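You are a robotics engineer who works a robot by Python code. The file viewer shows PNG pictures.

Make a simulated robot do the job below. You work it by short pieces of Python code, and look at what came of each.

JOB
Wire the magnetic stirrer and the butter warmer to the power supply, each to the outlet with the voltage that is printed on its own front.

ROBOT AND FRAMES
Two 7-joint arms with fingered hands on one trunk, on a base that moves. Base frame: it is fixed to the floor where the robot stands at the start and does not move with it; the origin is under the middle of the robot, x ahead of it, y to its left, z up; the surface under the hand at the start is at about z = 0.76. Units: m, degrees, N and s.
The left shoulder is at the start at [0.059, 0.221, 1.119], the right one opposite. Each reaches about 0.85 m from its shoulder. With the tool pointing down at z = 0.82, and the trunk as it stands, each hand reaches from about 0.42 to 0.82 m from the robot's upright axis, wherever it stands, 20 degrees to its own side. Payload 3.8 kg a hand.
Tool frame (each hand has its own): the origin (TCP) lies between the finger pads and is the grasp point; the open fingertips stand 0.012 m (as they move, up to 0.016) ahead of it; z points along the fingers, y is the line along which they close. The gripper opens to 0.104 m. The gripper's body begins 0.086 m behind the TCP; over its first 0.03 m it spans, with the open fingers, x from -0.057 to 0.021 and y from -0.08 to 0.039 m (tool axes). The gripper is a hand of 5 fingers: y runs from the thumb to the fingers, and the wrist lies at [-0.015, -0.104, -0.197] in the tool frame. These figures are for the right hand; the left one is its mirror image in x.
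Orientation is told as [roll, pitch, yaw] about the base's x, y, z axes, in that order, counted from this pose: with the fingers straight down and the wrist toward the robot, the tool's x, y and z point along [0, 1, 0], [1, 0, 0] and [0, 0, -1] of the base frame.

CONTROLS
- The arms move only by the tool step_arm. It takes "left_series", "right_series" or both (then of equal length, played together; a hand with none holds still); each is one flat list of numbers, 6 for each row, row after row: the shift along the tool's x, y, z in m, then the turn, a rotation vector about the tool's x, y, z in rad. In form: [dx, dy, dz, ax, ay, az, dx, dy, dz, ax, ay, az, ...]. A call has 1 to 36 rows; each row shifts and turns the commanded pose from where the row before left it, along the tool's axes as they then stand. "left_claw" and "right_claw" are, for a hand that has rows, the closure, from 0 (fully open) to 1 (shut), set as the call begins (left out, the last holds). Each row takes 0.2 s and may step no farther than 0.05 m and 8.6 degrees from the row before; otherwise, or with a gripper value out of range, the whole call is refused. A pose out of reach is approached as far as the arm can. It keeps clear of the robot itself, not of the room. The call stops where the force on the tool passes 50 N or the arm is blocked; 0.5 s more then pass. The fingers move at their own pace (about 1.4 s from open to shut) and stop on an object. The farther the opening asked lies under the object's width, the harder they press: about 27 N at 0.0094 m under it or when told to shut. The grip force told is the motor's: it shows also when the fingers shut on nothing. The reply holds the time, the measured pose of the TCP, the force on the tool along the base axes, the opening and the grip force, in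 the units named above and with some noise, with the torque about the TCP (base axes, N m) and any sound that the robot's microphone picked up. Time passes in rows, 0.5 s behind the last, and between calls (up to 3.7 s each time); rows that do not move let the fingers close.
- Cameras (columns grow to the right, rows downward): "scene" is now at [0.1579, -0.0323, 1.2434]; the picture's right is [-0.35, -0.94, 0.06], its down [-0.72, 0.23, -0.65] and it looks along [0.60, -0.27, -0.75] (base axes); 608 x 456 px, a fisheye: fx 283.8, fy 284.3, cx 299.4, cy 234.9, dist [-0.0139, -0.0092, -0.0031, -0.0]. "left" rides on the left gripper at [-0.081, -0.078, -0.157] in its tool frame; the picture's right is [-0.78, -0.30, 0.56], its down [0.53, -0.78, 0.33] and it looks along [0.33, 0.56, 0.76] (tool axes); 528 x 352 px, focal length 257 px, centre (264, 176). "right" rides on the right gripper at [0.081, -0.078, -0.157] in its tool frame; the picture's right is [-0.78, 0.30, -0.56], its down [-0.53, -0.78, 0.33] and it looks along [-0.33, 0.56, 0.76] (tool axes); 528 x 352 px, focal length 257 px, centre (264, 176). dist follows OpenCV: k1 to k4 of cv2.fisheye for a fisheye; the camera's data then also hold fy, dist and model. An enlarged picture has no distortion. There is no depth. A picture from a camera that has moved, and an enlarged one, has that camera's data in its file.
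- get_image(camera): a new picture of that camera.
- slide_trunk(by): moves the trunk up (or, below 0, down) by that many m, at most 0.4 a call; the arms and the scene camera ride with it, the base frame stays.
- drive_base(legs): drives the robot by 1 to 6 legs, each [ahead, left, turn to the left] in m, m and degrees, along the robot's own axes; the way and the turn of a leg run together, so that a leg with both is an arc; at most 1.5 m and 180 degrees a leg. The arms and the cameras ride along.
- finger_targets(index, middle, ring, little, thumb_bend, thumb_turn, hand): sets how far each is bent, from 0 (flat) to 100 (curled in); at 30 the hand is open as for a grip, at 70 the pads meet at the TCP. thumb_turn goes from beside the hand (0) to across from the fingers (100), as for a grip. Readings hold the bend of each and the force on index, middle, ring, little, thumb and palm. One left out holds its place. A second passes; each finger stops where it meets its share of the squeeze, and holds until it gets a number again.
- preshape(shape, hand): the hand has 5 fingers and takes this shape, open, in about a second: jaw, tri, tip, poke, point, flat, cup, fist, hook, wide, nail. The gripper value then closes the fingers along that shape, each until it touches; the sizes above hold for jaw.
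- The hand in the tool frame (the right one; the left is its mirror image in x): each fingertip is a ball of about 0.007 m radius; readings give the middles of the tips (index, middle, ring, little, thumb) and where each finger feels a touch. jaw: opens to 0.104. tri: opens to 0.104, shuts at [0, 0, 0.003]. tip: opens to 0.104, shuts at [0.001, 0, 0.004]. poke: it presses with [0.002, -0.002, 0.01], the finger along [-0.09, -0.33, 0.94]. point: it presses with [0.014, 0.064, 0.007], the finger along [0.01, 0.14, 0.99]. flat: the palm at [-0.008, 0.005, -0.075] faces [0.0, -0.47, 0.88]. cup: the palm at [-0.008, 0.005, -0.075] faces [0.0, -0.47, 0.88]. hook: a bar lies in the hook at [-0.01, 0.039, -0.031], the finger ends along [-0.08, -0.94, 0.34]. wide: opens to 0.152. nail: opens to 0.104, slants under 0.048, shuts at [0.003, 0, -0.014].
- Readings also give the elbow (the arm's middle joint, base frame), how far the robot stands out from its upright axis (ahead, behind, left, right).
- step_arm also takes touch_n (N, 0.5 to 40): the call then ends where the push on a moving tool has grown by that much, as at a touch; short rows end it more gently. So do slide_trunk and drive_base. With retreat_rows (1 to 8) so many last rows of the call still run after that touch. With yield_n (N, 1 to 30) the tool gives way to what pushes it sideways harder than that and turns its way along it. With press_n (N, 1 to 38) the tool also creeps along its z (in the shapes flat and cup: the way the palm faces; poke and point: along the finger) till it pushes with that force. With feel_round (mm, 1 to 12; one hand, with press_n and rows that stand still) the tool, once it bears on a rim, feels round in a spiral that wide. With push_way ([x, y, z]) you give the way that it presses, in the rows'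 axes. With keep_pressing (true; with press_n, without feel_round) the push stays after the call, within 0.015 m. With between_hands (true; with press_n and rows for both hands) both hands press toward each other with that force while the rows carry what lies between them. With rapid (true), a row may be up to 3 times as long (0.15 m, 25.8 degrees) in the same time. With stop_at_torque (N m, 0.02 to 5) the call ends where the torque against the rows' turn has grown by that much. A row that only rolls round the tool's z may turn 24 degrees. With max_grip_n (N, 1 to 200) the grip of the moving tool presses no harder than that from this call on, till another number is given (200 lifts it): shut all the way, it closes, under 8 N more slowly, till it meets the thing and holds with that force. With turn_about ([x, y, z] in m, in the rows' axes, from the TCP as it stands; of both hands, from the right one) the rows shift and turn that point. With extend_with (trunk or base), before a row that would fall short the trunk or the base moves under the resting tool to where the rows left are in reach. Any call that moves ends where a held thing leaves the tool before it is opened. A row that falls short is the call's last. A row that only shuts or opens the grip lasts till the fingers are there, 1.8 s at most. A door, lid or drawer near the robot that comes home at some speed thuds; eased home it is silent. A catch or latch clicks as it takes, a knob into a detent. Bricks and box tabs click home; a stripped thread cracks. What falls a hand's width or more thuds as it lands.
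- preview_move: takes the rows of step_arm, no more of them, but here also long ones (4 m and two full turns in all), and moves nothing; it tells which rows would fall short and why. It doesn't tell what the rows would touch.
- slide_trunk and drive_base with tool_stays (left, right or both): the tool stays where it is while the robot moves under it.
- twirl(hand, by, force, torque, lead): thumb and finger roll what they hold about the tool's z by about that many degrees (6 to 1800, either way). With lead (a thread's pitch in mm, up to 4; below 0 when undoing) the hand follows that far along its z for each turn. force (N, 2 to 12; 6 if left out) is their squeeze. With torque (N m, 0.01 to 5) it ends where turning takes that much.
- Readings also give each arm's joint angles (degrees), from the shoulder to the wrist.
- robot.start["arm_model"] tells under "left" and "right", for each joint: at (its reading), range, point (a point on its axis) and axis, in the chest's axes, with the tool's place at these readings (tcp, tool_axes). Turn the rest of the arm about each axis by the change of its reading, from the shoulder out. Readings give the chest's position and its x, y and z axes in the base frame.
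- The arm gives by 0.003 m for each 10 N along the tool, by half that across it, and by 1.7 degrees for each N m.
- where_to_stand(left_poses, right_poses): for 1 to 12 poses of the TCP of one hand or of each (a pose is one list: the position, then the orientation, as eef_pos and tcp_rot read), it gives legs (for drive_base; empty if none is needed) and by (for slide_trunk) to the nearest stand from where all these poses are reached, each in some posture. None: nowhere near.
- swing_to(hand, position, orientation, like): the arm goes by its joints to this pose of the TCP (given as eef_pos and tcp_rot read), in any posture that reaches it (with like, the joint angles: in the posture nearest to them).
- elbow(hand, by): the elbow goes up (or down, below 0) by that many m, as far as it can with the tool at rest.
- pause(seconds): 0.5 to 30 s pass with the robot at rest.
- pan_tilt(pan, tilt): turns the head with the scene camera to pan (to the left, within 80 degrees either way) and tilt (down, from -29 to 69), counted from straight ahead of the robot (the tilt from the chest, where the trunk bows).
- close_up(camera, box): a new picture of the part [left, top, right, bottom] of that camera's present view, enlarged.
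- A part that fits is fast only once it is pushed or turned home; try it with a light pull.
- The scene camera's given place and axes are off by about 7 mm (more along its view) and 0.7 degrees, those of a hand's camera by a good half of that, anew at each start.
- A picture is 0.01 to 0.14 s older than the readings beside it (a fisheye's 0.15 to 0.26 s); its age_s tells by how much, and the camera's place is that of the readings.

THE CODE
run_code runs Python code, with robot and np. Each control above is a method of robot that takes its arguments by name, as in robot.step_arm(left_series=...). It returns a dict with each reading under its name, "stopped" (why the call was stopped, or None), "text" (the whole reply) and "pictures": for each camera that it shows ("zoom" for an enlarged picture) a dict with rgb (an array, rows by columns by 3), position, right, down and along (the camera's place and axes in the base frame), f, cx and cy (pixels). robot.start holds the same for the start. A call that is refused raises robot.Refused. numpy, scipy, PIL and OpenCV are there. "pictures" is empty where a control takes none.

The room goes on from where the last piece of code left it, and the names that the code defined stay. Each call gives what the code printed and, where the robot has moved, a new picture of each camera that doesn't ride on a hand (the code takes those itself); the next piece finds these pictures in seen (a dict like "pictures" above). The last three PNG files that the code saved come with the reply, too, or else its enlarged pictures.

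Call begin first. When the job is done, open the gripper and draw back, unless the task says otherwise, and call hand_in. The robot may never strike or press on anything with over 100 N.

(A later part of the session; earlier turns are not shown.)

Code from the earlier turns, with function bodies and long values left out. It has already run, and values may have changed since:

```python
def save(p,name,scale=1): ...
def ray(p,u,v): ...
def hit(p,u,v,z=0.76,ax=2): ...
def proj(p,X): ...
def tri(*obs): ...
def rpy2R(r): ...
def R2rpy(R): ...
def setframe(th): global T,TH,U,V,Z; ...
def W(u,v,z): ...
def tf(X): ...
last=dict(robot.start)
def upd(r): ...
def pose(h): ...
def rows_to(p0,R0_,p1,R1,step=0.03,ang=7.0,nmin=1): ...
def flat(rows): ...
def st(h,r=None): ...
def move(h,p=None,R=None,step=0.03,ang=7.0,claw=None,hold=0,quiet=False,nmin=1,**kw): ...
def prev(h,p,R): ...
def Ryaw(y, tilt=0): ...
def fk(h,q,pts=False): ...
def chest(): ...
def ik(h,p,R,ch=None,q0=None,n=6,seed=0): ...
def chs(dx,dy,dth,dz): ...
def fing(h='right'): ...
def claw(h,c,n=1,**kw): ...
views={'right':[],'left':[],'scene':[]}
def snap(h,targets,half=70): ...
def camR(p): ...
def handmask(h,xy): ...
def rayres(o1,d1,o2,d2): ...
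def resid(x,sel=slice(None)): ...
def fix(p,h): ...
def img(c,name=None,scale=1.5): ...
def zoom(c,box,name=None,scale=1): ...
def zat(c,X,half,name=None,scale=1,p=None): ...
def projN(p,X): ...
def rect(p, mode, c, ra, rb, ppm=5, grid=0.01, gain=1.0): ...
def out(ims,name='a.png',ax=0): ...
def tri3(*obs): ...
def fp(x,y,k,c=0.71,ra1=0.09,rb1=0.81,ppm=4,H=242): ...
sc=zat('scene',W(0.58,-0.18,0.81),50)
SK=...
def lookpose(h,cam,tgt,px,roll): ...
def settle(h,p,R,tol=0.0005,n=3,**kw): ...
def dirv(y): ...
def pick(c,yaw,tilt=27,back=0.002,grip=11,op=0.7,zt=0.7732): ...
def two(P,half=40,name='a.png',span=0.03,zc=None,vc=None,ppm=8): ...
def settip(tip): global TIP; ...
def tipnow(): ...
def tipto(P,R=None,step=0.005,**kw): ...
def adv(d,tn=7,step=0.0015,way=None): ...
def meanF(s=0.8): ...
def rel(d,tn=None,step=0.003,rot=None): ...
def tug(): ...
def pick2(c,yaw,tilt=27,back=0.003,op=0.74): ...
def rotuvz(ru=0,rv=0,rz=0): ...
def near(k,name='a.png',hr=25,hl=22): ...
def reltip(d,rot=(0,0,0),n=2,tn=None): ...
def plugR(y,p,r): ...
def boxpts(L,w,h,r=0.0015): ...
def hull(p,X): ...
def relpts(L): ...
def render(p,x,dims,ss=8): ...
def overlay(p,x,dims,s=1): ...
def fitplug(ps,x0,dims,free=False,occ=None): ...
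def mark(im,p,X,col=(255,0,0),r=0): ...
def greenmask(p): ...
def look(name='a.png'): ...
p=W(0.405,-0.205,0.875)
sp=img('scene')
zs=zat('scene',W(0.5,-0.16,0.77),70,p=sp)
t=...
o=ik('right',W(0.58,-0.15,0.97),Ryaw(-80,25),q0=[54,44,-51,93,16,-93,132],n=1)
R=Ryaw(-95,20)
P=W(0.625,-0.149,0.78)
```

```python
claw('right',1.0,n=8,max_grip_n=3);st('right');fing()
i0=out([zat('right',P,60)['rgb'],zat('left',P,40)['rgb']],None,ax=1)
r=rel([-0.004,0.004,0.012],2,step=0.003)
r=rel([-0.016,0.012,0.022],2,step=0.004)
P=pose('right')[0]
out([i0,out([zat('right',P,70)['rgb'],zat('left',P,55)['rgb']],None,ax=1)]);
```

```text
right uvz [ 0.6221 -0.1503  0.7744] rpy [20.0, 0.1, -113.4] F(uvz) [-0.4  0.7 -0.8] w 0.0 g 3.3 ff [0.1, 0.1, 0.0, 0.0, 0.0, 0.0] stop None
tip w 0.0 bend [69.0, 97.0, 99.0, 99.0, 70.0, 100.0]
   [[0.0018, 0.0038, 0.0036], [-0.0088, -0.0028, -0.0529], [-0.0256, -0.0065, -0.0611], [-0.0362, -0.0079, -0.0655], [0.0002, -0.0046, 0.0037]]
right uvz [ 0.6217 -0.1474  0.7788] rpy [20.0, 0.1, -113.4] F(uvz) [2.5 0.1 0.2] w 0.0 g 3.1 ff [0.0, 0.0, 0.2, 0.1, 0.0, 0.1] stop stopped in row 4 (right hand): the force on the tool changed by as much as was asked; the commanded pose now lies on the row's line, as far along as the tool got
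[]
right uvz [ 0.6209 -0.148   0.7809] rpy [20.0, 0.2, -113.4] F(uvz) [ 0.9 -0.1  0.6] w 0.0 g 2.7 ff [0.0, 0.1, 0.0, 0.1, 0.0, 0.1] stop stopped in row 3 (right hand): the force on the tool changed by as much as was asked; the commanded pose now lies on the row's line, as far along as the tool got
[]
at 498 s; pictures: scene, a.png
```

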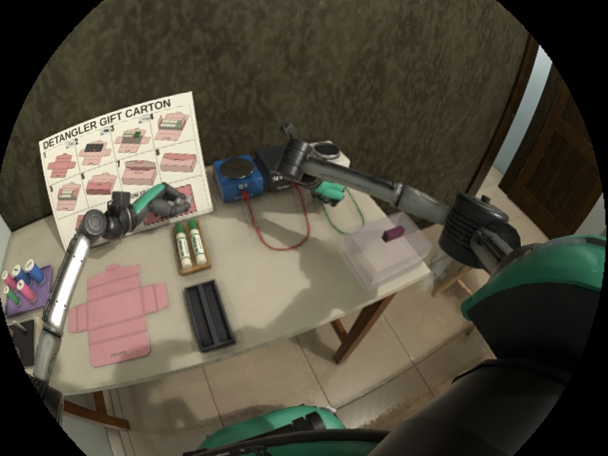

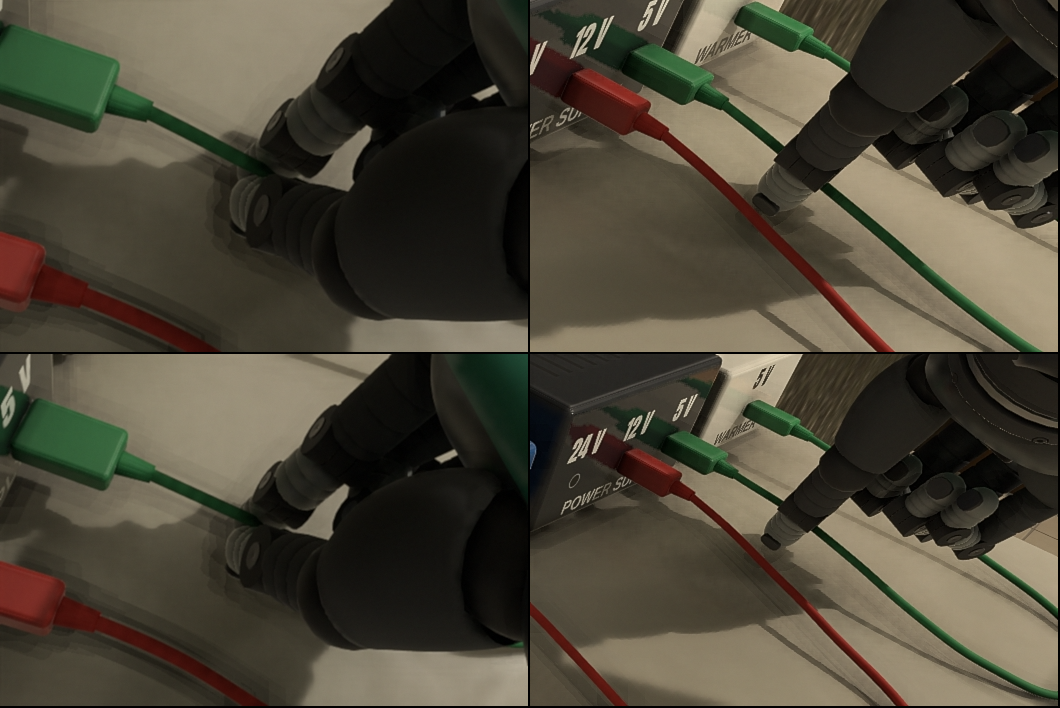

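```python
rel([0.0015,0,0])
claw('right',0.72,n=4);fing()
rel([-0.01,0,0.06],3,step=0.008)
upd(robot.preshape(shape='poke',hand='right'));fing()
R=Ryaw(-85,15)
move('right',W(0.60,-0.185,0.83),R,step=0.015,hold=1)
P=W(0.63,-0.16,0.80)
out([zat('right',P,100)['rgb'],zat('left',P,55)['rgb']],ax=1);
```

```text
right uvz [ 0.6218 -0.1461  0.7793] rpy [20.0, 0.1, -113.3] F(uvz) [ 0.1  0.1 -0.5] w 0.0 g 2.8 ff [0.0, 0.1, 0.0, 0.1, 0.1, 0.1] stop None
[]
tip w 0.0279 bend [58.0, 93.0, 95.0, 96.0, 60.0, 100.0]
   [[0.0001, 0.0221, 0.0045], [-0.0083, -0.0034, -0.0468], [-0.0251, -0.0067, -0.0549], [-0.0366, -0.009, -0.0611], [0.0002, -0.0226, 0.003]]
right uvz [ 0.6117 -0.1468  0.8405] rpy [20.0, 0.2, -113.4] F(uvz) [ 0.9 -0.1 -0.9] w 0.0279 g 0.1 ff [0.0, 0.0, 0.0, 0.0, 0.0, 0.1] stop None
[]
poke w 0.0001 bend [68.0, 90.0, 92.0, 91.0, 100.0, 93.0]
   [[0.0017, 0.0052, 0.0038], [-0.0096, -0.0035, -0.042], [-0.0248, -0.0073, -0.0512], [-0.0382, -0.0085, -0.0537], [0.0108, 0.001, -0.0379]]
right uvz [ 0.6003 -0.1861  0.8295] rpy [15.0, -0.1, -103.4] F(uvz) [-0.1  0.1  0.8] w 0.0001 g 0.0 ff [0.0, 0.0, 0.0, 0.0, 0.0, 0.0] stop None
at 506 s; pictures: scene, a.png
```

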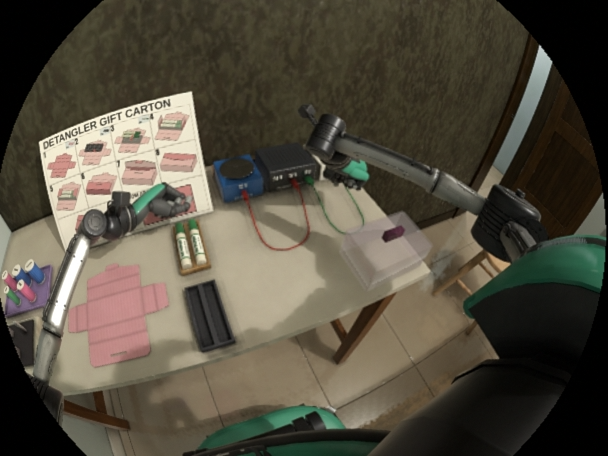

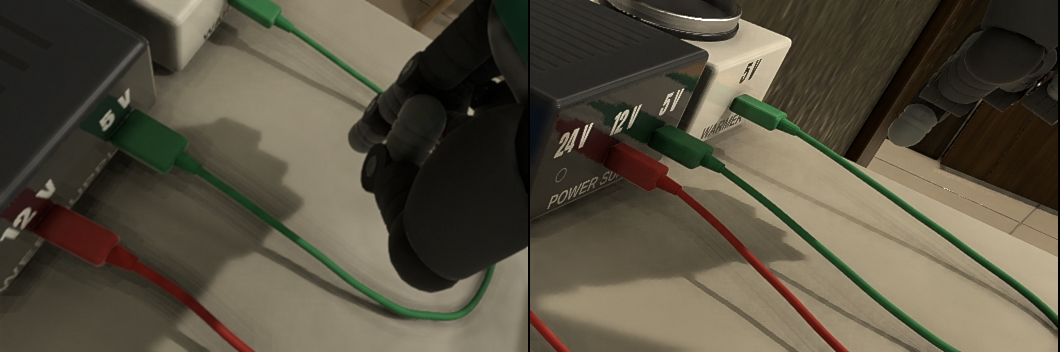

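```python
move('right',W(0.598,-0.18,0.779),R,step=0.008,touch_n=3,quiet=True)
rel([0,0,-0.009],2.5,step=0.001);rel([0,0,0.001])
r=rel([0,0.06,0],3,step=0.004)
P=W(0.60,-0.14,0.775)
i0=out([zat('right',P,130)['rgb'],zat('left',P,75)['rgb']],None,ax=1)
if not r['stopped']:
    r=rel([0,0.035,0],3,step=0.004)
out([i0,out([zat('right',P,130)['rgb'],zat('left',P,75)['rgb']],None,ax=1)]);
```

```text
right uvz [ 0.5983 -0.1775  0.7708] rpy [15.1, -0.1, -103.5] F(uvz) [-0.3 -0.4 -0.1] w 0.0001 g 0.1 ff [0.1, 0.0, 0.0, 0.1, 0.1, 0.0] stop None
[]
right uvz [ 0.5983 -0.1775  0.7717] rpy [15.0, -0.1, -103.5] F(uvz) [-0.   1.  -0.6] w 0.0001 g 0.1 ff [0.0, 0.0, 0.0, 0.1, 0.0, 0.0] stop None
[]
right uvz [ 0.5964 -0.1176  0.7711] rpy [15.0, -0.1, -103.5] F(uvz) [-0.1  0.6 -0.2] w 0.0001 g 0.0 ff [0.0, 0.0, 0.0, 0.0, 0.0, 0.1] stop None
[]
right uvz [ 0.5973 -0.0833  0.7722] rpy [15.0, -0.1, -103.5] F(uvz) [ 0.3 -0.2 -0.4] w 0.0001 g 0.0 ff [0.1, 0.0, 0.1, 0.0, 0.0, 0.0] stop None
[]
at 518 s; pictures: scene, a.png
```

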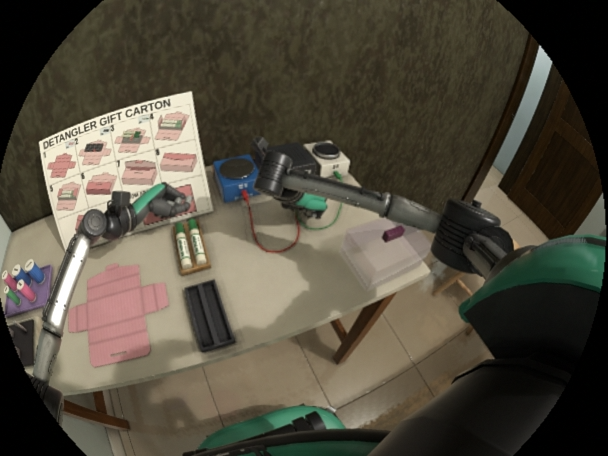

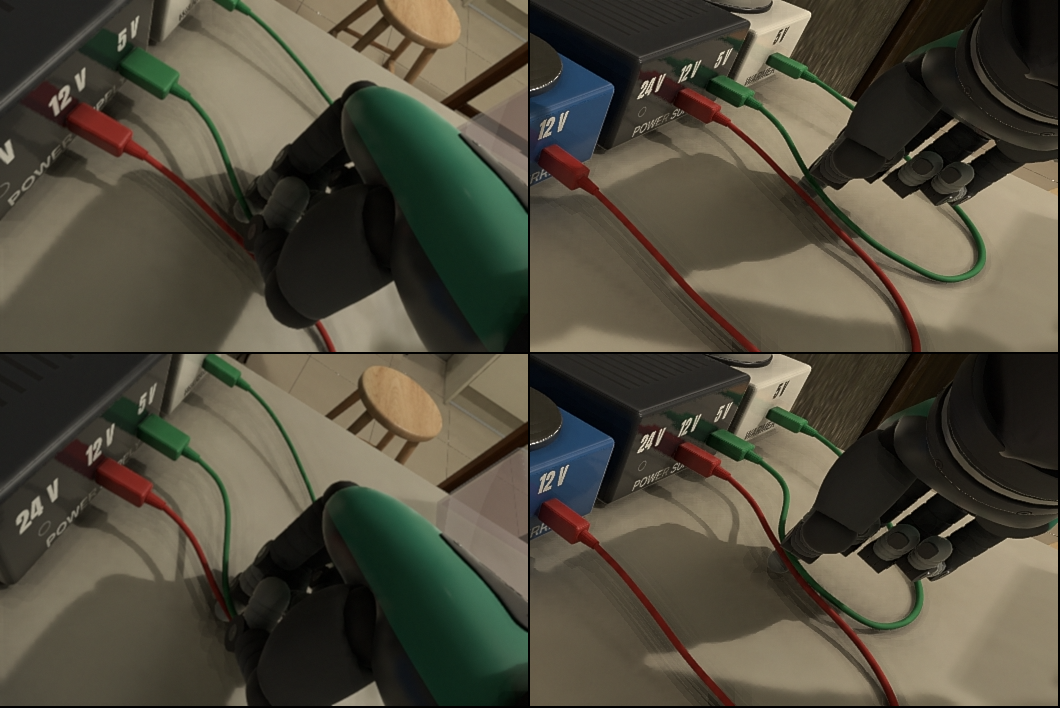

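```python
r=rel([0.003,0.035,0],2.5,step=0.003)
i0=out([zat('right',P,150)['rgb'],zat('left',P,75)['rgb']],None,ax=1)
rel([0,-0.012,0.003],3,step=0.003)
rel([0,-0.015,0.045],3,step=0.005)
move('right',W(0.55,-0.24,0.96),Ryaw(-40,10),step=0.03)
sp=img('scene');zs=zat('scene',W(0.56,-0.12,0.77),66,p=sp)
out([i0,out([zs['rgb'],rect(zs,'top',0.765,(-0.30,0.07),(0.36,0.71),ppm=1.5,gain=1.2,grid=0.02)],None,ax=1)]);
```

```text
right uvz [ 0.5998 -0.049   0.7725] rpy [14.9, 0.0, -103.6] F(uvz) [ 0.8 -1.  -0.6] w 0.0001 g 0.0 ff [0.0, 0.0, 0.0, 0.0, 0.0, 0.0] stop None
[]
right uvz [ 0.6018 -0.06    0.7748] rpy [14.9, 0.0, -103.5] F(uvz) [ 0.  -0.1 -0.1] w 0.0001 g 0.0 ff [0.0, 0.1, 0.0, 0.1, 0.0, 0.0] stop None
[]
right uvz [ 0.6016 -0.0766  0.8196] rpy [15.0, 0.0, -103.6] F(uvz) [ 0.6 -0.4 -0.6] w 0.0001 g 0.1 ff [0.0, 0.0, 0.1, 0.0, 0.0, 0.0] stop None
[]
right uvz [ 0.5499 -0.2394  0.9597] rpy [10.3, 0.0, -58.6] F(uvz) [-0.1  0.4  0.1] w 0.0001 g 0.1 ff [0.0, 0.0, 0.1, 0.0, 0.1, 0.0] stop None
at 527 s; pictures: scene, a.png
```

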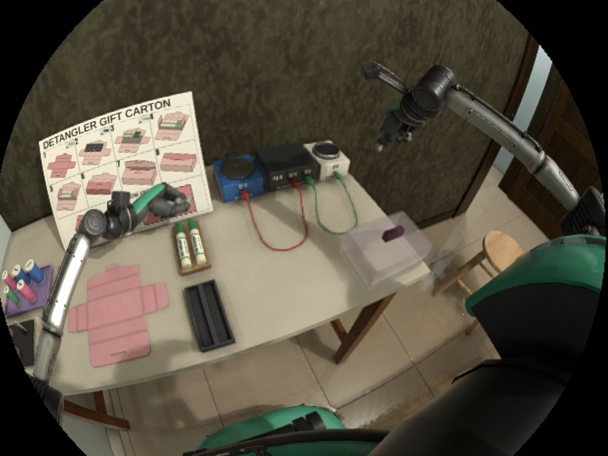

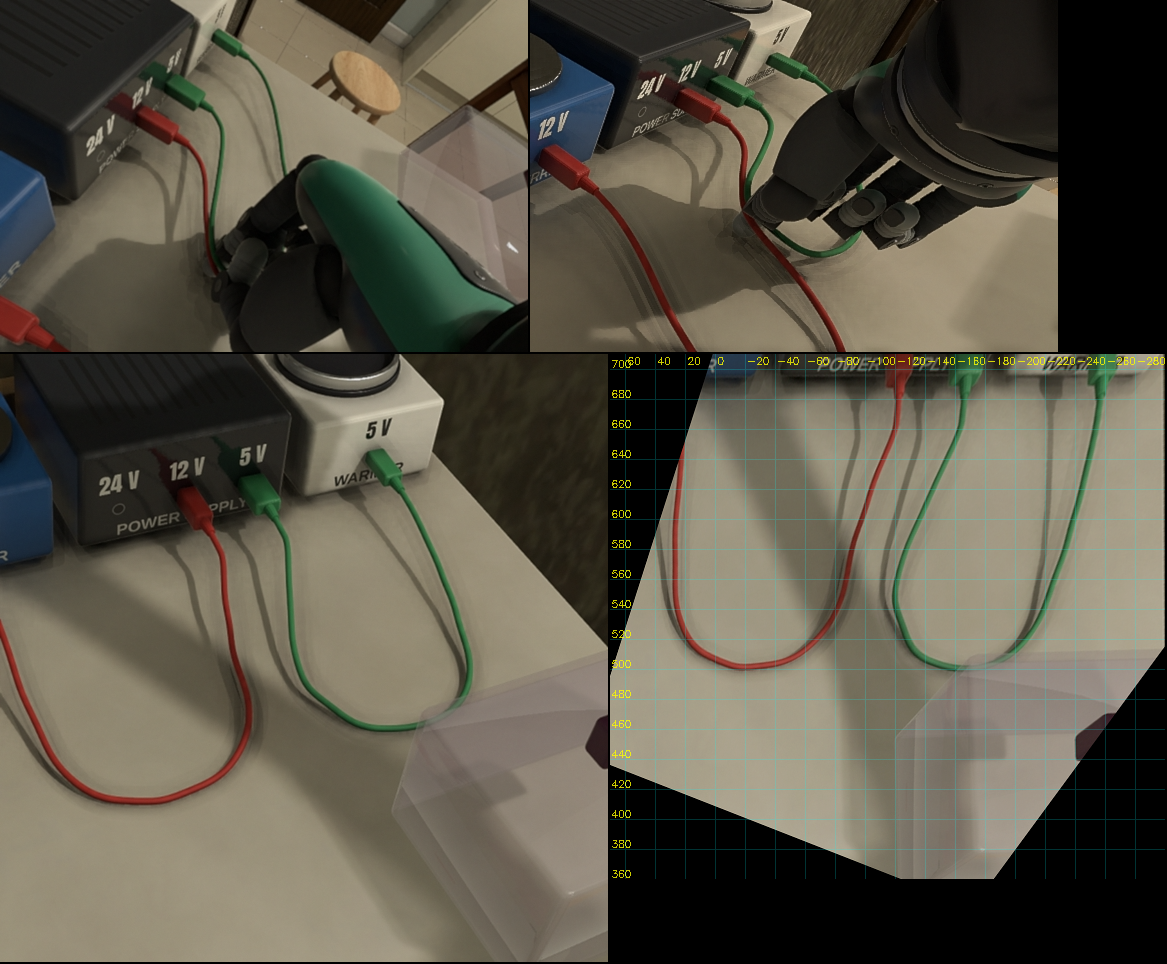

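```python
upd(robot.preshape(shape='tri',hand='right'))
R=Ryaw(0,0);p=W(0.405,-0.205,0.89)
t=prev('right',p,R);print(t[:200])
if t.startswith('every'):
    move('right',W(0.42,-0.205,0.95),R,step=0.03,claw=0.55)
    move('right',p,R,step=0.015,hold=1);print(last['right_joint angles'],tf(last['right_elbow']))
    zr=zat('right',W(0.403,-0.205,0.858),60);zs=zat('scene',W(0.403,-0.205,0.858),30)
    out([rect(p_,'top',0.859,(-0.245,-0.165),(0.375,0.435),ppm=5,grid=0.01,gain=1.3) for p_ in (zr,zs)],ax=1);
```

```text
every row is in reach
right fingertips at the last pose, as now bent (base frame): [[0.375, -0.334, 0.887], [0.371, -0.35, 0.886], [0.303, -0.344, 0.946], [0.298, -0.355, 0.953], [0.261, -0.304, 0.89]
right uvz [ 0.419  -0.2046  0.9515] rpy [-0.2, -0.3, -18.7] F(uvz) [-0.3  0.9  0. ] w 0.046 g 0.1 ff [0.0, 0.0, 0.1, 0.1, 0.0, 0.1] stop None
right uvz [ 0.4043 -0.2056  0.8885] rpy [0.3, 0.5, -18.3] F(uvz) [-0.4 -0.8 -0.2] w 0.047 g 0.0 ff [0.0, 0.0, 0.0, 0.1, 0.0, 0.0] stop None
[65.2, 116.0, -69.8, 133.7, 74.2, -38.3, 30.9] [-0.0029 -0.2986  1.1894]
at 532 s; pictures: scene, a.png
```

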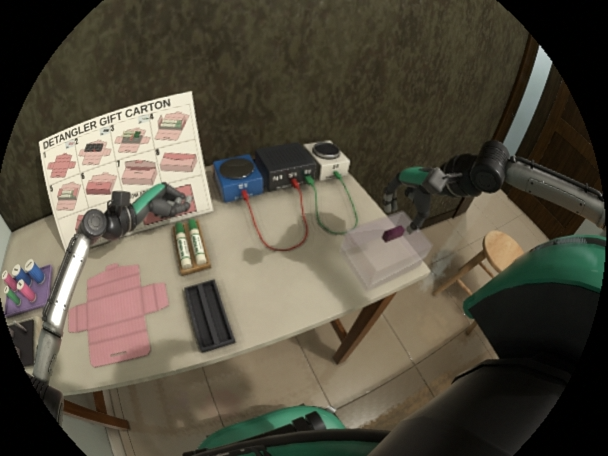

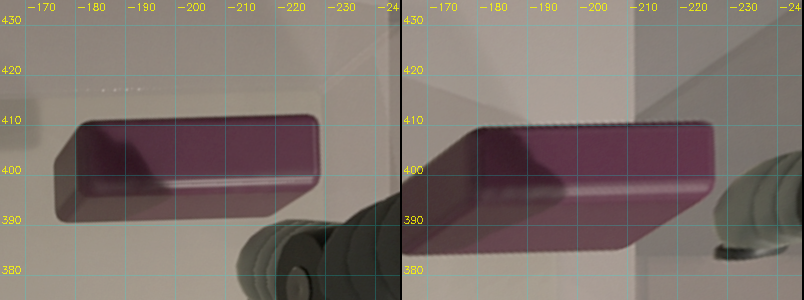

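```python
move('right',W(0.4055,-0.204,0.852),Ryaw(1.5,0),step=0.008,touch_n=4,hold=1)
claw('right',1.0,n=6,max_grip_n=15);st('right');fing()
rel([0,0,0.022],step=0.005)
R=Ryaw(92,0);p=W(0.415,-0.234,0.874)
t=prev('right',p,R);print(t[:200])
if t.startswith('every') and last['right_width']>0.005:
    move('right',p,R,step=0.01,ang=5,hold=1);print(last['right_joint angles'],tf(last['right_elbow']))
    rel([0,0,-0.014],step=0.004)
    r=upd(robot.step_arm(right_series=[0.]*6*10,press_n=1.5));st('right');print(r['text'][-300:])
    sp=img('scene');zs=zat('scene',W(0.48,-0.19,0.78),62,p=sp)
    out([zs['rgb'],img('right')['rgb']],ax=1)
```

```text
right uvz [ 0.4056 -0.2018  0.8542] rpy [0.1, 0.0, -17.1] F(uvz) [ 0.5 -0.5  0.1] w 0.047 g 0.0 ff [0.0, 0.0, 0.0, 0.1, 0.0, 0.0] stop None
right uvz [ 0.4056 -0.2021  0.8541] rpy [0.0, 0.0, -17.1] F(uvz) [-0.9 -0.7  1.1] w 0.0109 g 14.8 ff [6.9, 7.1, 0.1, 0.0, 14.0, 0.1] stop None
tri w 0.0109 bend [67.0, 67.0, 100.0, 100.0, 65.0, 100.0]
   [[0.008, 0.0109, 0.0032], [-0.0077, 0.0115, 0.0035], [-0.0249, -0.0064, -0.0648], [-0.0361, -0.0072, -0.0688], [-0.0002, -0.0147, 0.0024]]
right uvz [ 0.405  -0.203   0.8755] rpy [0.0, 0.0, -17.1] F(uvz) [-0.5 -0.5 -1.5] w 0.0108 g 15.8 ff [6.8, 6.8, 0.1, 0.1, 13.5, 0.0] stop None
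[]
every row is in reach
right fingertips at the last pose, as now bent (base frame): [[0.315, -0.342, 0.87], [0.331, -0.346, 0.87], [0.343, -0.365, 0.94], [0.354, -0.371, 0.944], [0.316, -0.368, 0.871]]
right uvz [ 0.4172 -0.2345  0.8723] rpy [-0.1, -0.1, 73.7] F(uvz) [-0.3  1.  -1.7] w 0.0097 g 15.1 ff [6.9, 7.0, 0.0, 0.0, 13.7, 0.1] stop None
[74.8, 89.5, -73.0, 91.1, 126.8, -83.9, -95.3] [ 0.108  -0.3177  1.1147]
right uvz [ 0.4151 -0.2358  0.8577] rpy [0.0, 0.1, 73.5] F(uvz) [ 0.3 -0.1 -1.8] w 0.0098 g 14.6 ff [7.2, 6.8, 0.1, 0.0, 14.0, 0.0] stop None
[]
right uvz [ 0.4153 -0.2348  0.8539] rpy [0.0, 0.1, 73.5] F(uvz) [-1.  -0.2 -0.1] w 0.0098 g 14.6 ff [7.4, 7.1, 0.0, 0.0, 14.3, 0.1] stop None
0.0]
trunk travel left (down, up): [-0.202, 0.254]
robot x, y, heading: [0.0759, 0.1793, -18.6]
stands out: [0.659, 0.361, 0.384, 0.587]
chest position: [0.0989, 0.1731, 1.1278]
chest axes: [[0.9342, -0.3136, -0.1703], [0.3183, 0.948, 0.0001], [0.1614, -0.0543, 0.9854]]
head pan, tilt: [-24.9, 39.9]
at 546 s; pictures: scene, a.png
```

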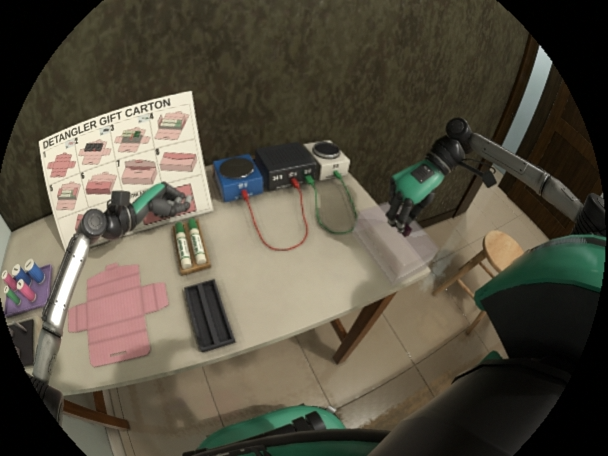

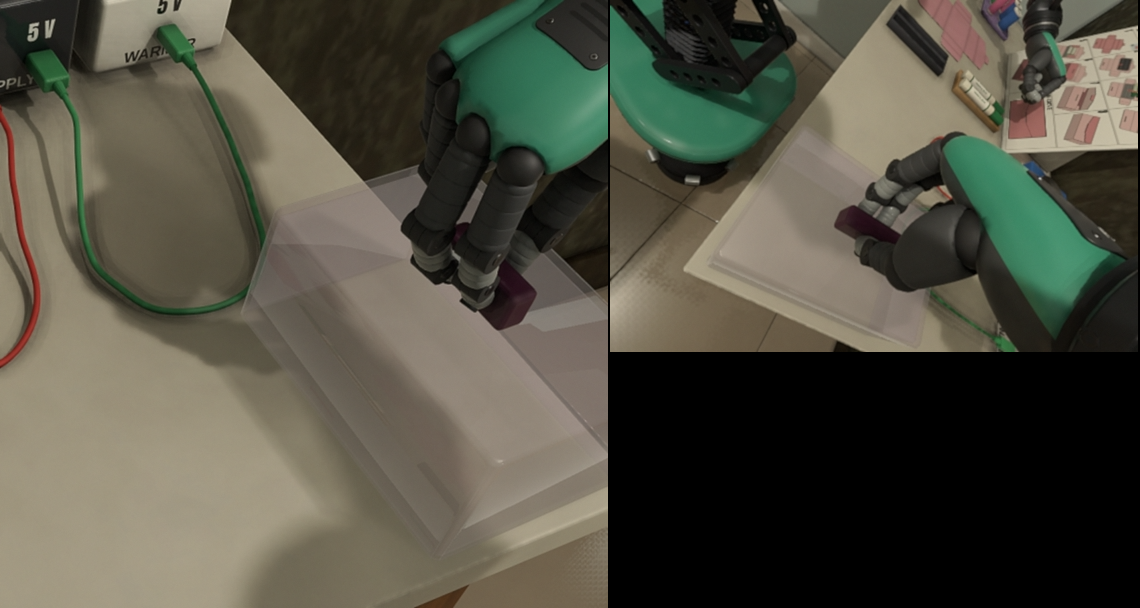

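```python
def slide(d,step=0.003,pn=2.0):
    p,R=pose('right');d=T@np.array(d,float);n=max(1,int(np.ceil(np.linalg.norm(d)/step)))
    row=list(R.T@d/n)+[0,0,0]
    r=upd(robot.step_arm(right_series=flat([[0]*6]*3+[row]*n+[[0]*6]*2),press_n=pn));st('right');return r
r=upd(robot.step_arm(right_series=[0.]*6*8,press_n=2.5));st('right')
slide([0.033,0.008,0])
zs,zl=look()
```

```text
right uvz [ 0.4153 -0.2348  0.8539] rpy [0.0, 0.1, 73.5] F(uvz) [-0.8  0.8  0.2] w 0.0098 g 14.9 ff [7.4, 7.1, 0.1, 0.0, 14.4, 0.1] stop None
right uvz [ 0.4493 -0.2269  0.8528] rpy [0.0, 0.1, 73.6] F(uvz) [-1.1 -0.4  0.3] w 0.0102 g 15.0 ff [7.5, 6.6, 0.0, 0.0, 14.0, 0.0] stop None
at 551 s; pictures: scene, a.png
```

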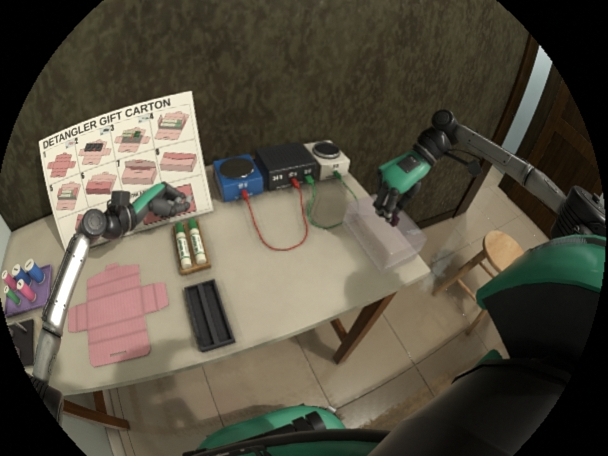

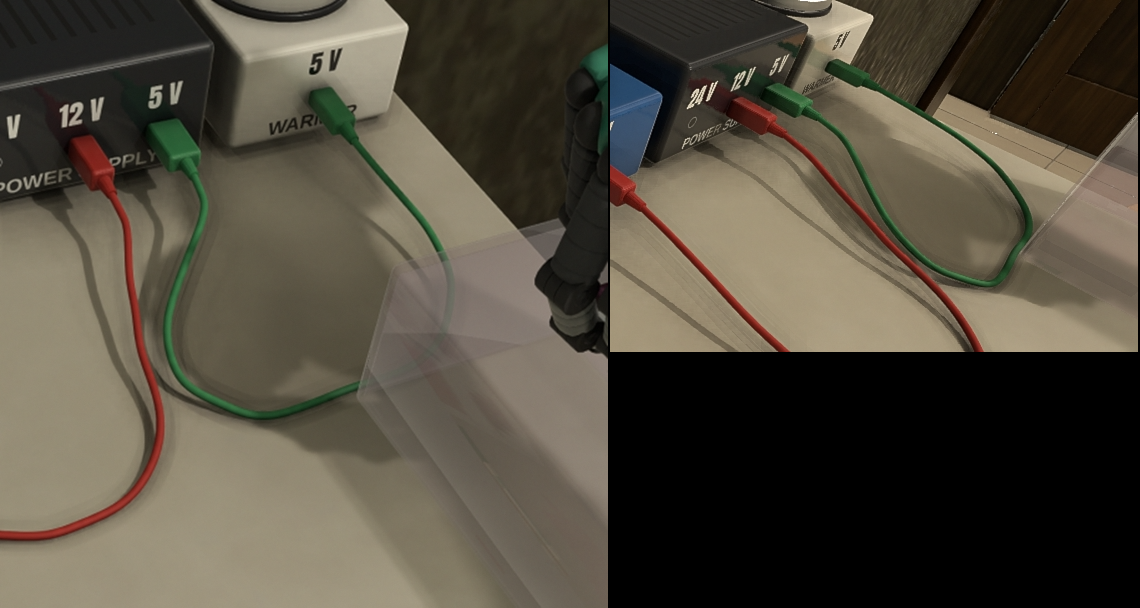

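```python
slide([0.025,0.022,0])
zs,zl=look('b.png')
slide([0.02,0.005,0])
zs,zl=look()
```

```text
right uvz [ 0.4745 -0.2032  0.8547] rpy [0.0, 0.1, 73.5] F(uvz) [-0.1 -0.1 -0.1] w 0.0101 g 14.9 ff [7.2, 6.7, 0.0, 0.0, 14.5, 0.0] stop None
right uvz [ 0.4933 -0.1988  0.8531] rpy [0.0, 0.1, 73.6] F(uvz) [-1.1 -0.1  1.2] w 0.01 g 15.0 ff [7.0, 7.2, 0.1, 0.0, 14.4, 0.1] stop None
at 557 s; pictures: scene, b.png, a.png
```

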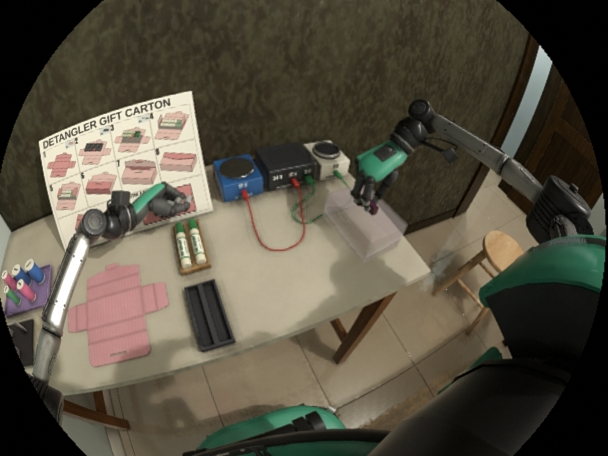

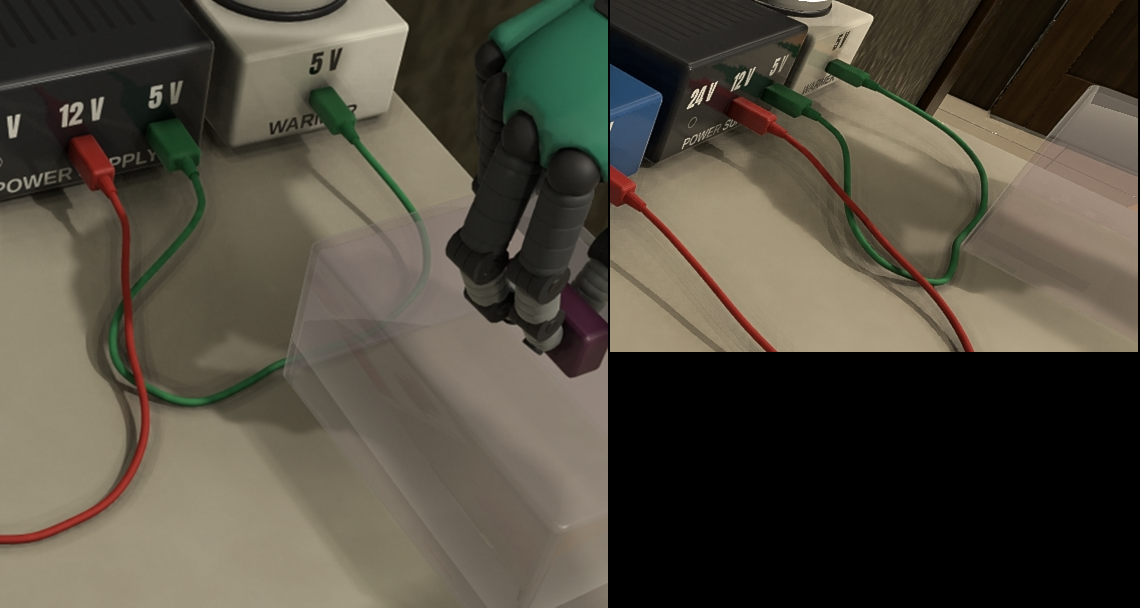

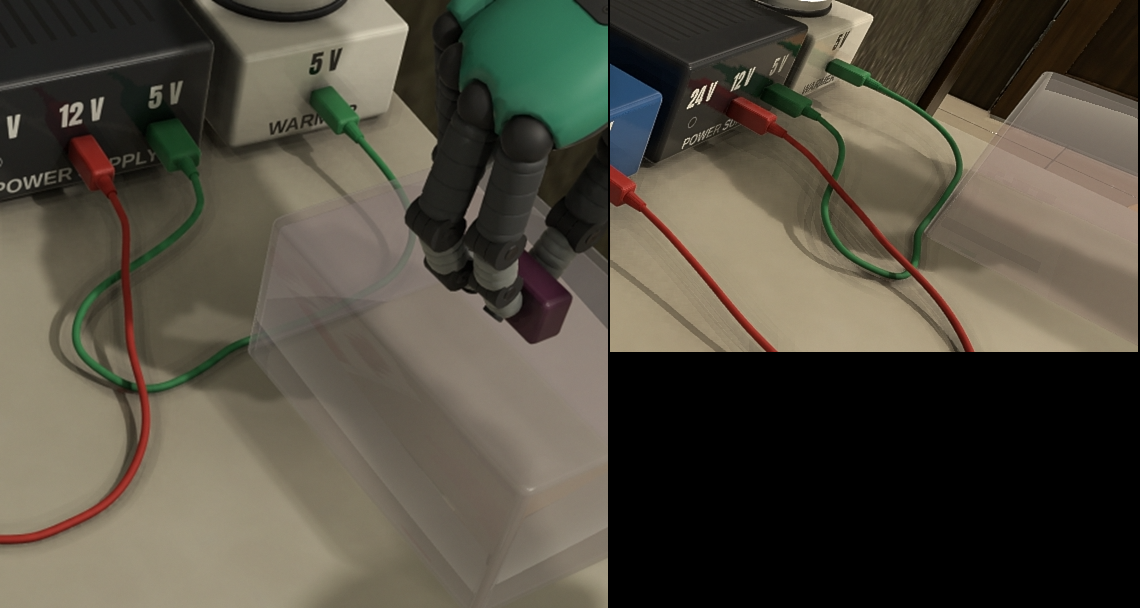

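```python
slide([0.022,0.003,0],step=0.002)
zs,zl=look('b.png')
slide([0.014,0.002,0],step=0.002)
zs,zl=look()
```

```text
right uvz [ 0.5151 -0.1966  0.8526] rpy [0.0, 0.1, 73.6] F(uvz) [-0.5  1.2  0.7] w 0.0102 g 14.9 ff [7.6, 6.8, 0.1, 0.0, 14.5, 0.0] stop None
right uvz [ 0.531  -0.1928  0.8538] rpy [-0.1, 0.1, 73.6] F(uvz) [ 0.  -0.4 -0.1] w 0.0111 g 15.2 ff [7.8, 7.0, 0.0, 0.0, 14.7, 0.0] stop None
at 564 s; pictures: scene, b.png, a.png
```

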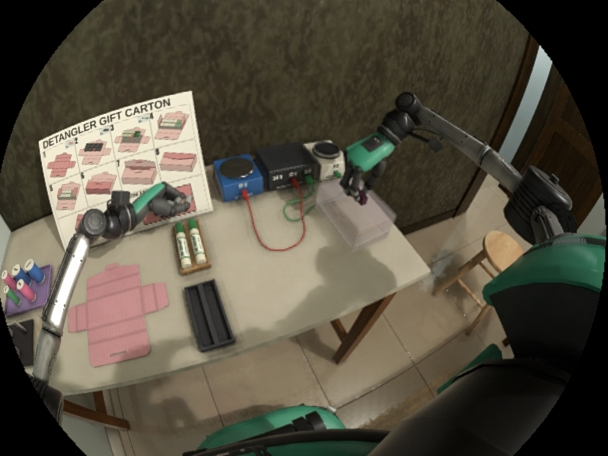

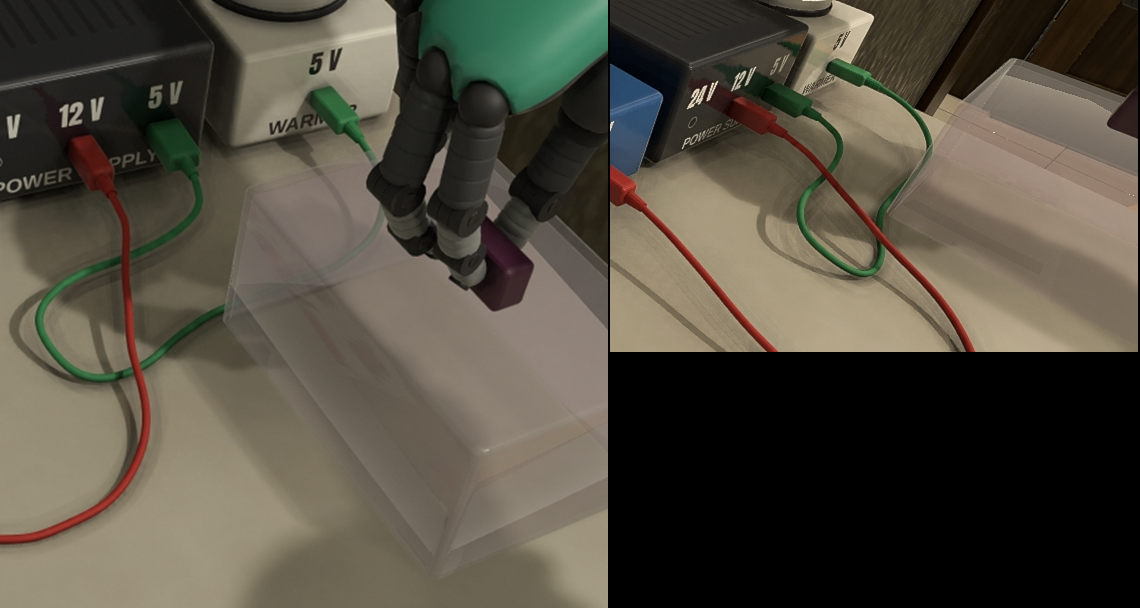

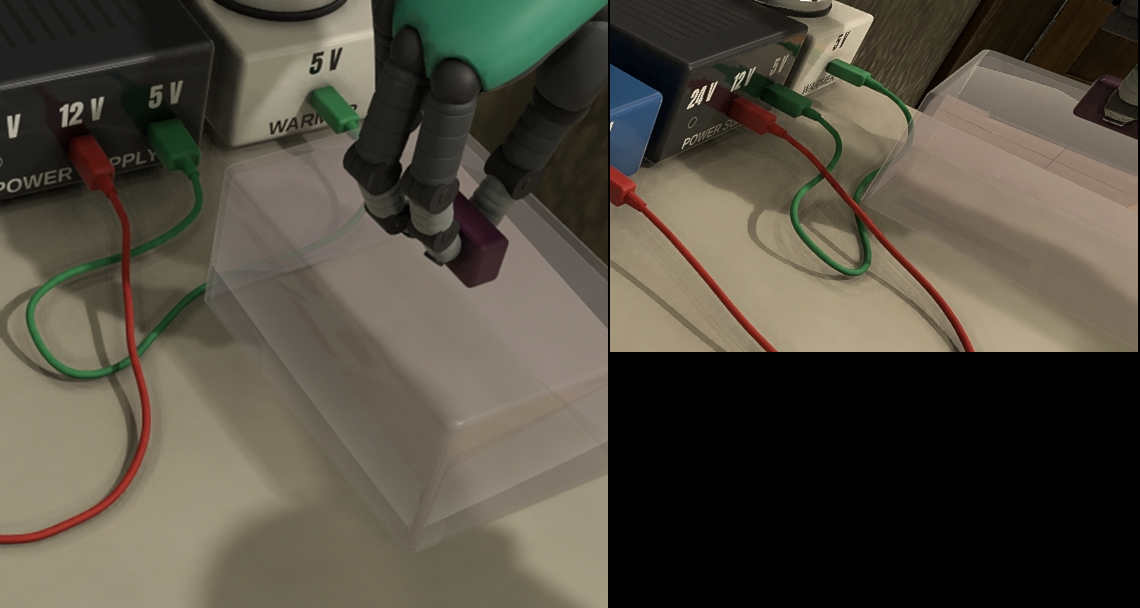

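```python
slide([0.011,0.011,0],step=0.002)
claw('right',0.55,n=5);st('right')
rel([0,0,0.05],step=0.01)
P=W(0.541,-0.184,0.858)
zr=zat('right',P,70)
move('right',W(0.50,-0.30,1.0),Ryaw(50,5),step=0.03)
zs,zl=look('b.png')
zs=zat('scene',W(0.56,-0.18,0.81),50)
out([rect(p_,'top',0.858,(-0.225,-0.14),(0.50,0.62),ppm=4,grid=0.01,gain=1.3) for p_ in (sc,zs,zr)],ax=1);
```

```text
right uvz [ 0.541  -0.1846  0.8527] rpy [-0.1, 0.1, 73.6] F(uvz) [ 1.1 -0.2  0.2] w 0.0111 g 14.9 ff [8.0, 6.8, 0.0, 0.0, 14.8, 0.0] stop None
right uvz [ 0.5406 -0.185   0.8523] rpy [0.0, 0.1, 73.5] F(uvz) [0.5 0.4 0.4] w 0.0464 g 0.0 ff [0.0, 0.0, 0.0, 0.1, 0.0, 0.0] stop None
right uvz [ 0.5393 -0.1831  0.9029] rpy [-0.1, 0.1, 73.5] F(uvz) [ 0.   0.9 -0.4] w 0.0464 g 0.1 ff [0.1, 0.0, 0.1, 0.0, 0.0, 0.0] stop None
[]
right uvz [ 0.5002 -0.3     0.9979] rpy [5.2, -0.1, 31.6] F(uvz) [-0.2 -0.3  0.3] w 0.0464 g 0.0 ff [0.0, 0.0, 0.1, 0.0, 0.0, 0.1] stop None
at 573 s; pictures: scene, b.png, a.png
```

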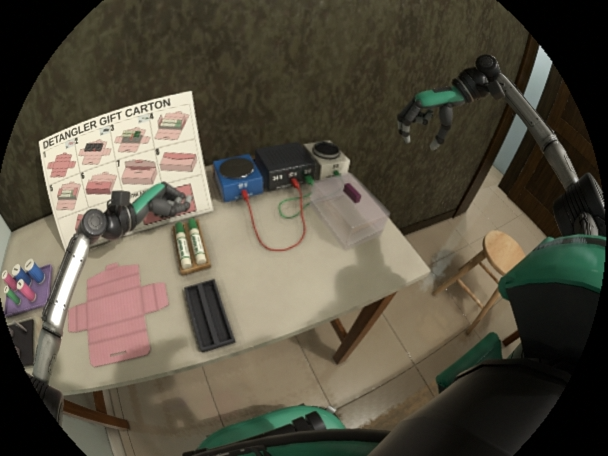

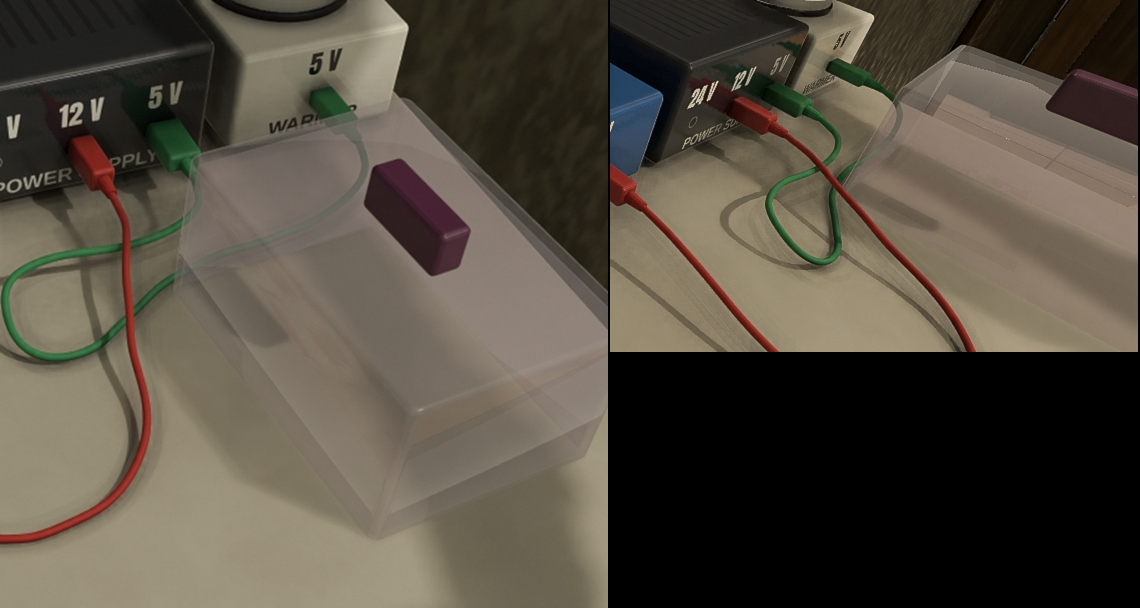

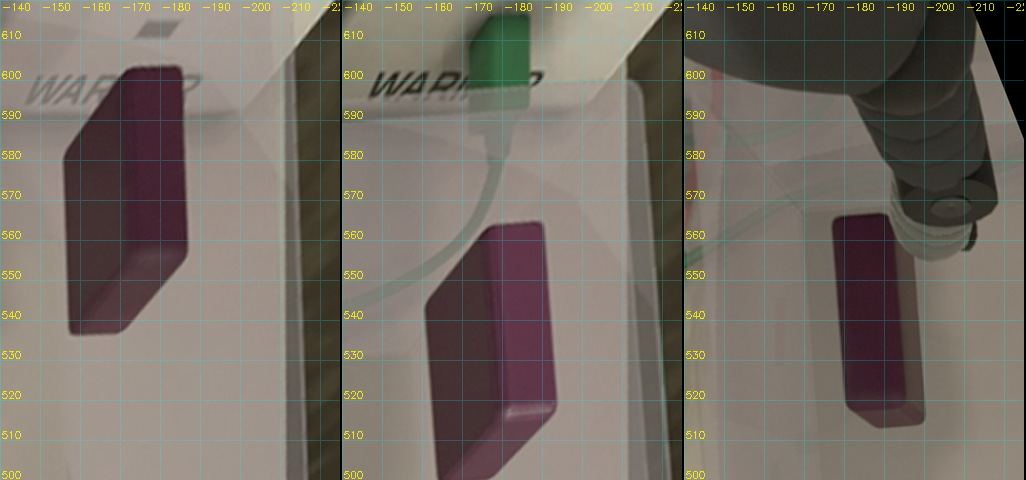

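```python
move('left',pose('left')[0]+0.08*Z-0.04*U+0.03*V,step=0.02)
move('left',W(0.48,0.36,1.02),Ryaw(-30,0),step=0.03)
upd(robot.preshape(shape='jaw',hand='left'))
upd(robot.preshape(shape='tip',hand='right'))
ims=[]
R=Ryaw(-70,25)
for v_,ks in ((-0.235,('warm',)),(-0.14,('p5','p12')),(0.0,('stir',))):
    p=W(0.655,v_,0.92);t=prev('right',p,R)
    if not t.startswith('every'): print(t[:200]);continue
    move('right',p,R,step=0.03,hold=1,claw=0.6)
    pr=img('right')
    for k in ks:
        z=zat('right',W(*SK[k])-0.012*U,22,p=pr);c=np.round(SK[k],3)
        ims.append(rect(z,'top',0.79,(c[1]-0.018,c[1]+0.018),(0.645,0.705),ppm=8,grid=0.005,gain=1.6))
out(ims,ax=1);
```

```text
left uvz [0.579  0.1961 0.9094] rpy [-46.7, -12.7, -37.7] F(uvz) [-0.9 -1.2 -0.3] w 0.096 g 0.1 ff [0.0, 0.0, 0.0, 0.1, 0.1, 0.0] stop None
left uvz [0.479  0.3591 1.0212] rpy [0.1, -0.1, -48.6] F(uvz) [-0.6  0.3 -0.2] w 0.096 g 0.1 ff [0.0, 0.0, 0.0, 0.0, 0.0, 0.1] stop None
right uvz [ 0.6542 -0.2347  0.9199] rpy [25.3, 0.0, -88.7] F(uvz) [ 0.3 -0.1 -0.1] w 0.0405 g 0.1 ff [0.1, 0.1, 0.0, 0.0, 0.1, 0.1] stop None
right uvz [ 0.658  -0.1408  0.9213] rpy [24.5, 0.0, -88.7] F(uvz) [ 0.  -0.1 -0.9] w 0.0405 g 0.1 ff [0.0, 0.0, 0.0, 0.0, 0.0, 0.0] stop None
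right uvz [ 0.653  -0.0008  0.9197] rpy [25.3, -0.1, -88.3] F(uvz) [-0.1  0.9 -0.9] w 0.0405 g 0.0 ff [0.1, 0.0, 0.0, 0.1, 0.0, 0.0] stop None
at 586 s; pictures: scene, a.png
```

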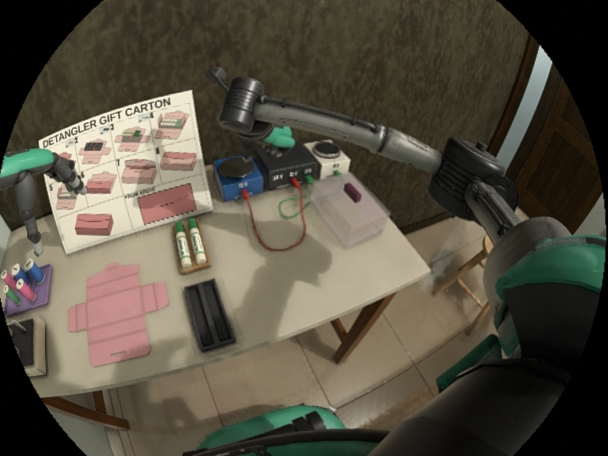

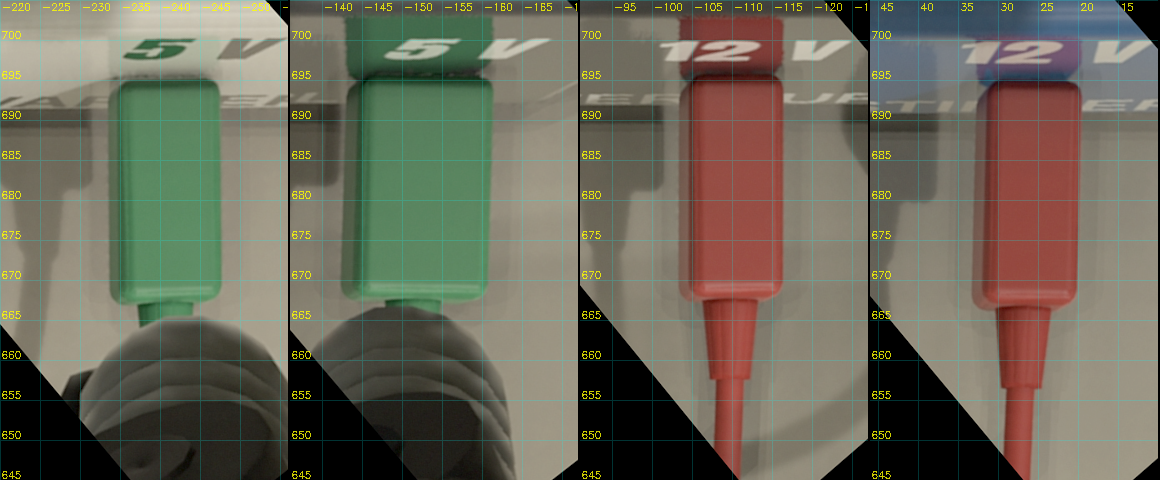

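```python
move('right',W(0.47,-0.22,1.03),Ryaw(-20,10),step=0.03)
upd(robot.preshape(shape='jaw',hand='right'));claw('right',0.0,n=2)
upd(robot.pause(seconds=5))
sp=img('scene');zs=zat('scene',W(0.62,-0.09,0.78),62,p=sp);save(zs,'b.png',1.4)
out([rect(p_,'top',0.765,(-0.34,0.70),(0.30,0.85),ppm=0.95,grid=0,gain=1.1) for p_ in (views['scene'][0]['full'],sp)]);st('right');st('left')
```

```text
right uvz [ 0.469  -0.218   1.0288] rpy [9.8, 0.2, -38.3] F(uvz) [-1.1  1.  -0.4] w 0.0405 g 0.1 ff [0.0, 0.0, 0.0, 0.0, 0.1, 0.0] stop None
right uvz [ 0.4691 -0.2175  1.0286] rpy [9.7, 0.3, -38.4] F(uvz) [-0.2 -0.3 -0.3] w 0.0988 g 0.0 ff [0.0, 0.1, 0.1, 0.1, 0.0, 0.0] stop None
left uvz [0.4818 0.3588 1.0207] rpy [-0.2, 0.1, -48.6] F(uvz) [ 0.4  0.7 -0.6] w 0.0988 g 0.2 ff [0.0, 0.0, 0.0, 0.1, 0.0, 0.0] stop None
at 595 s; pictures: scene, b.png, a.png
```

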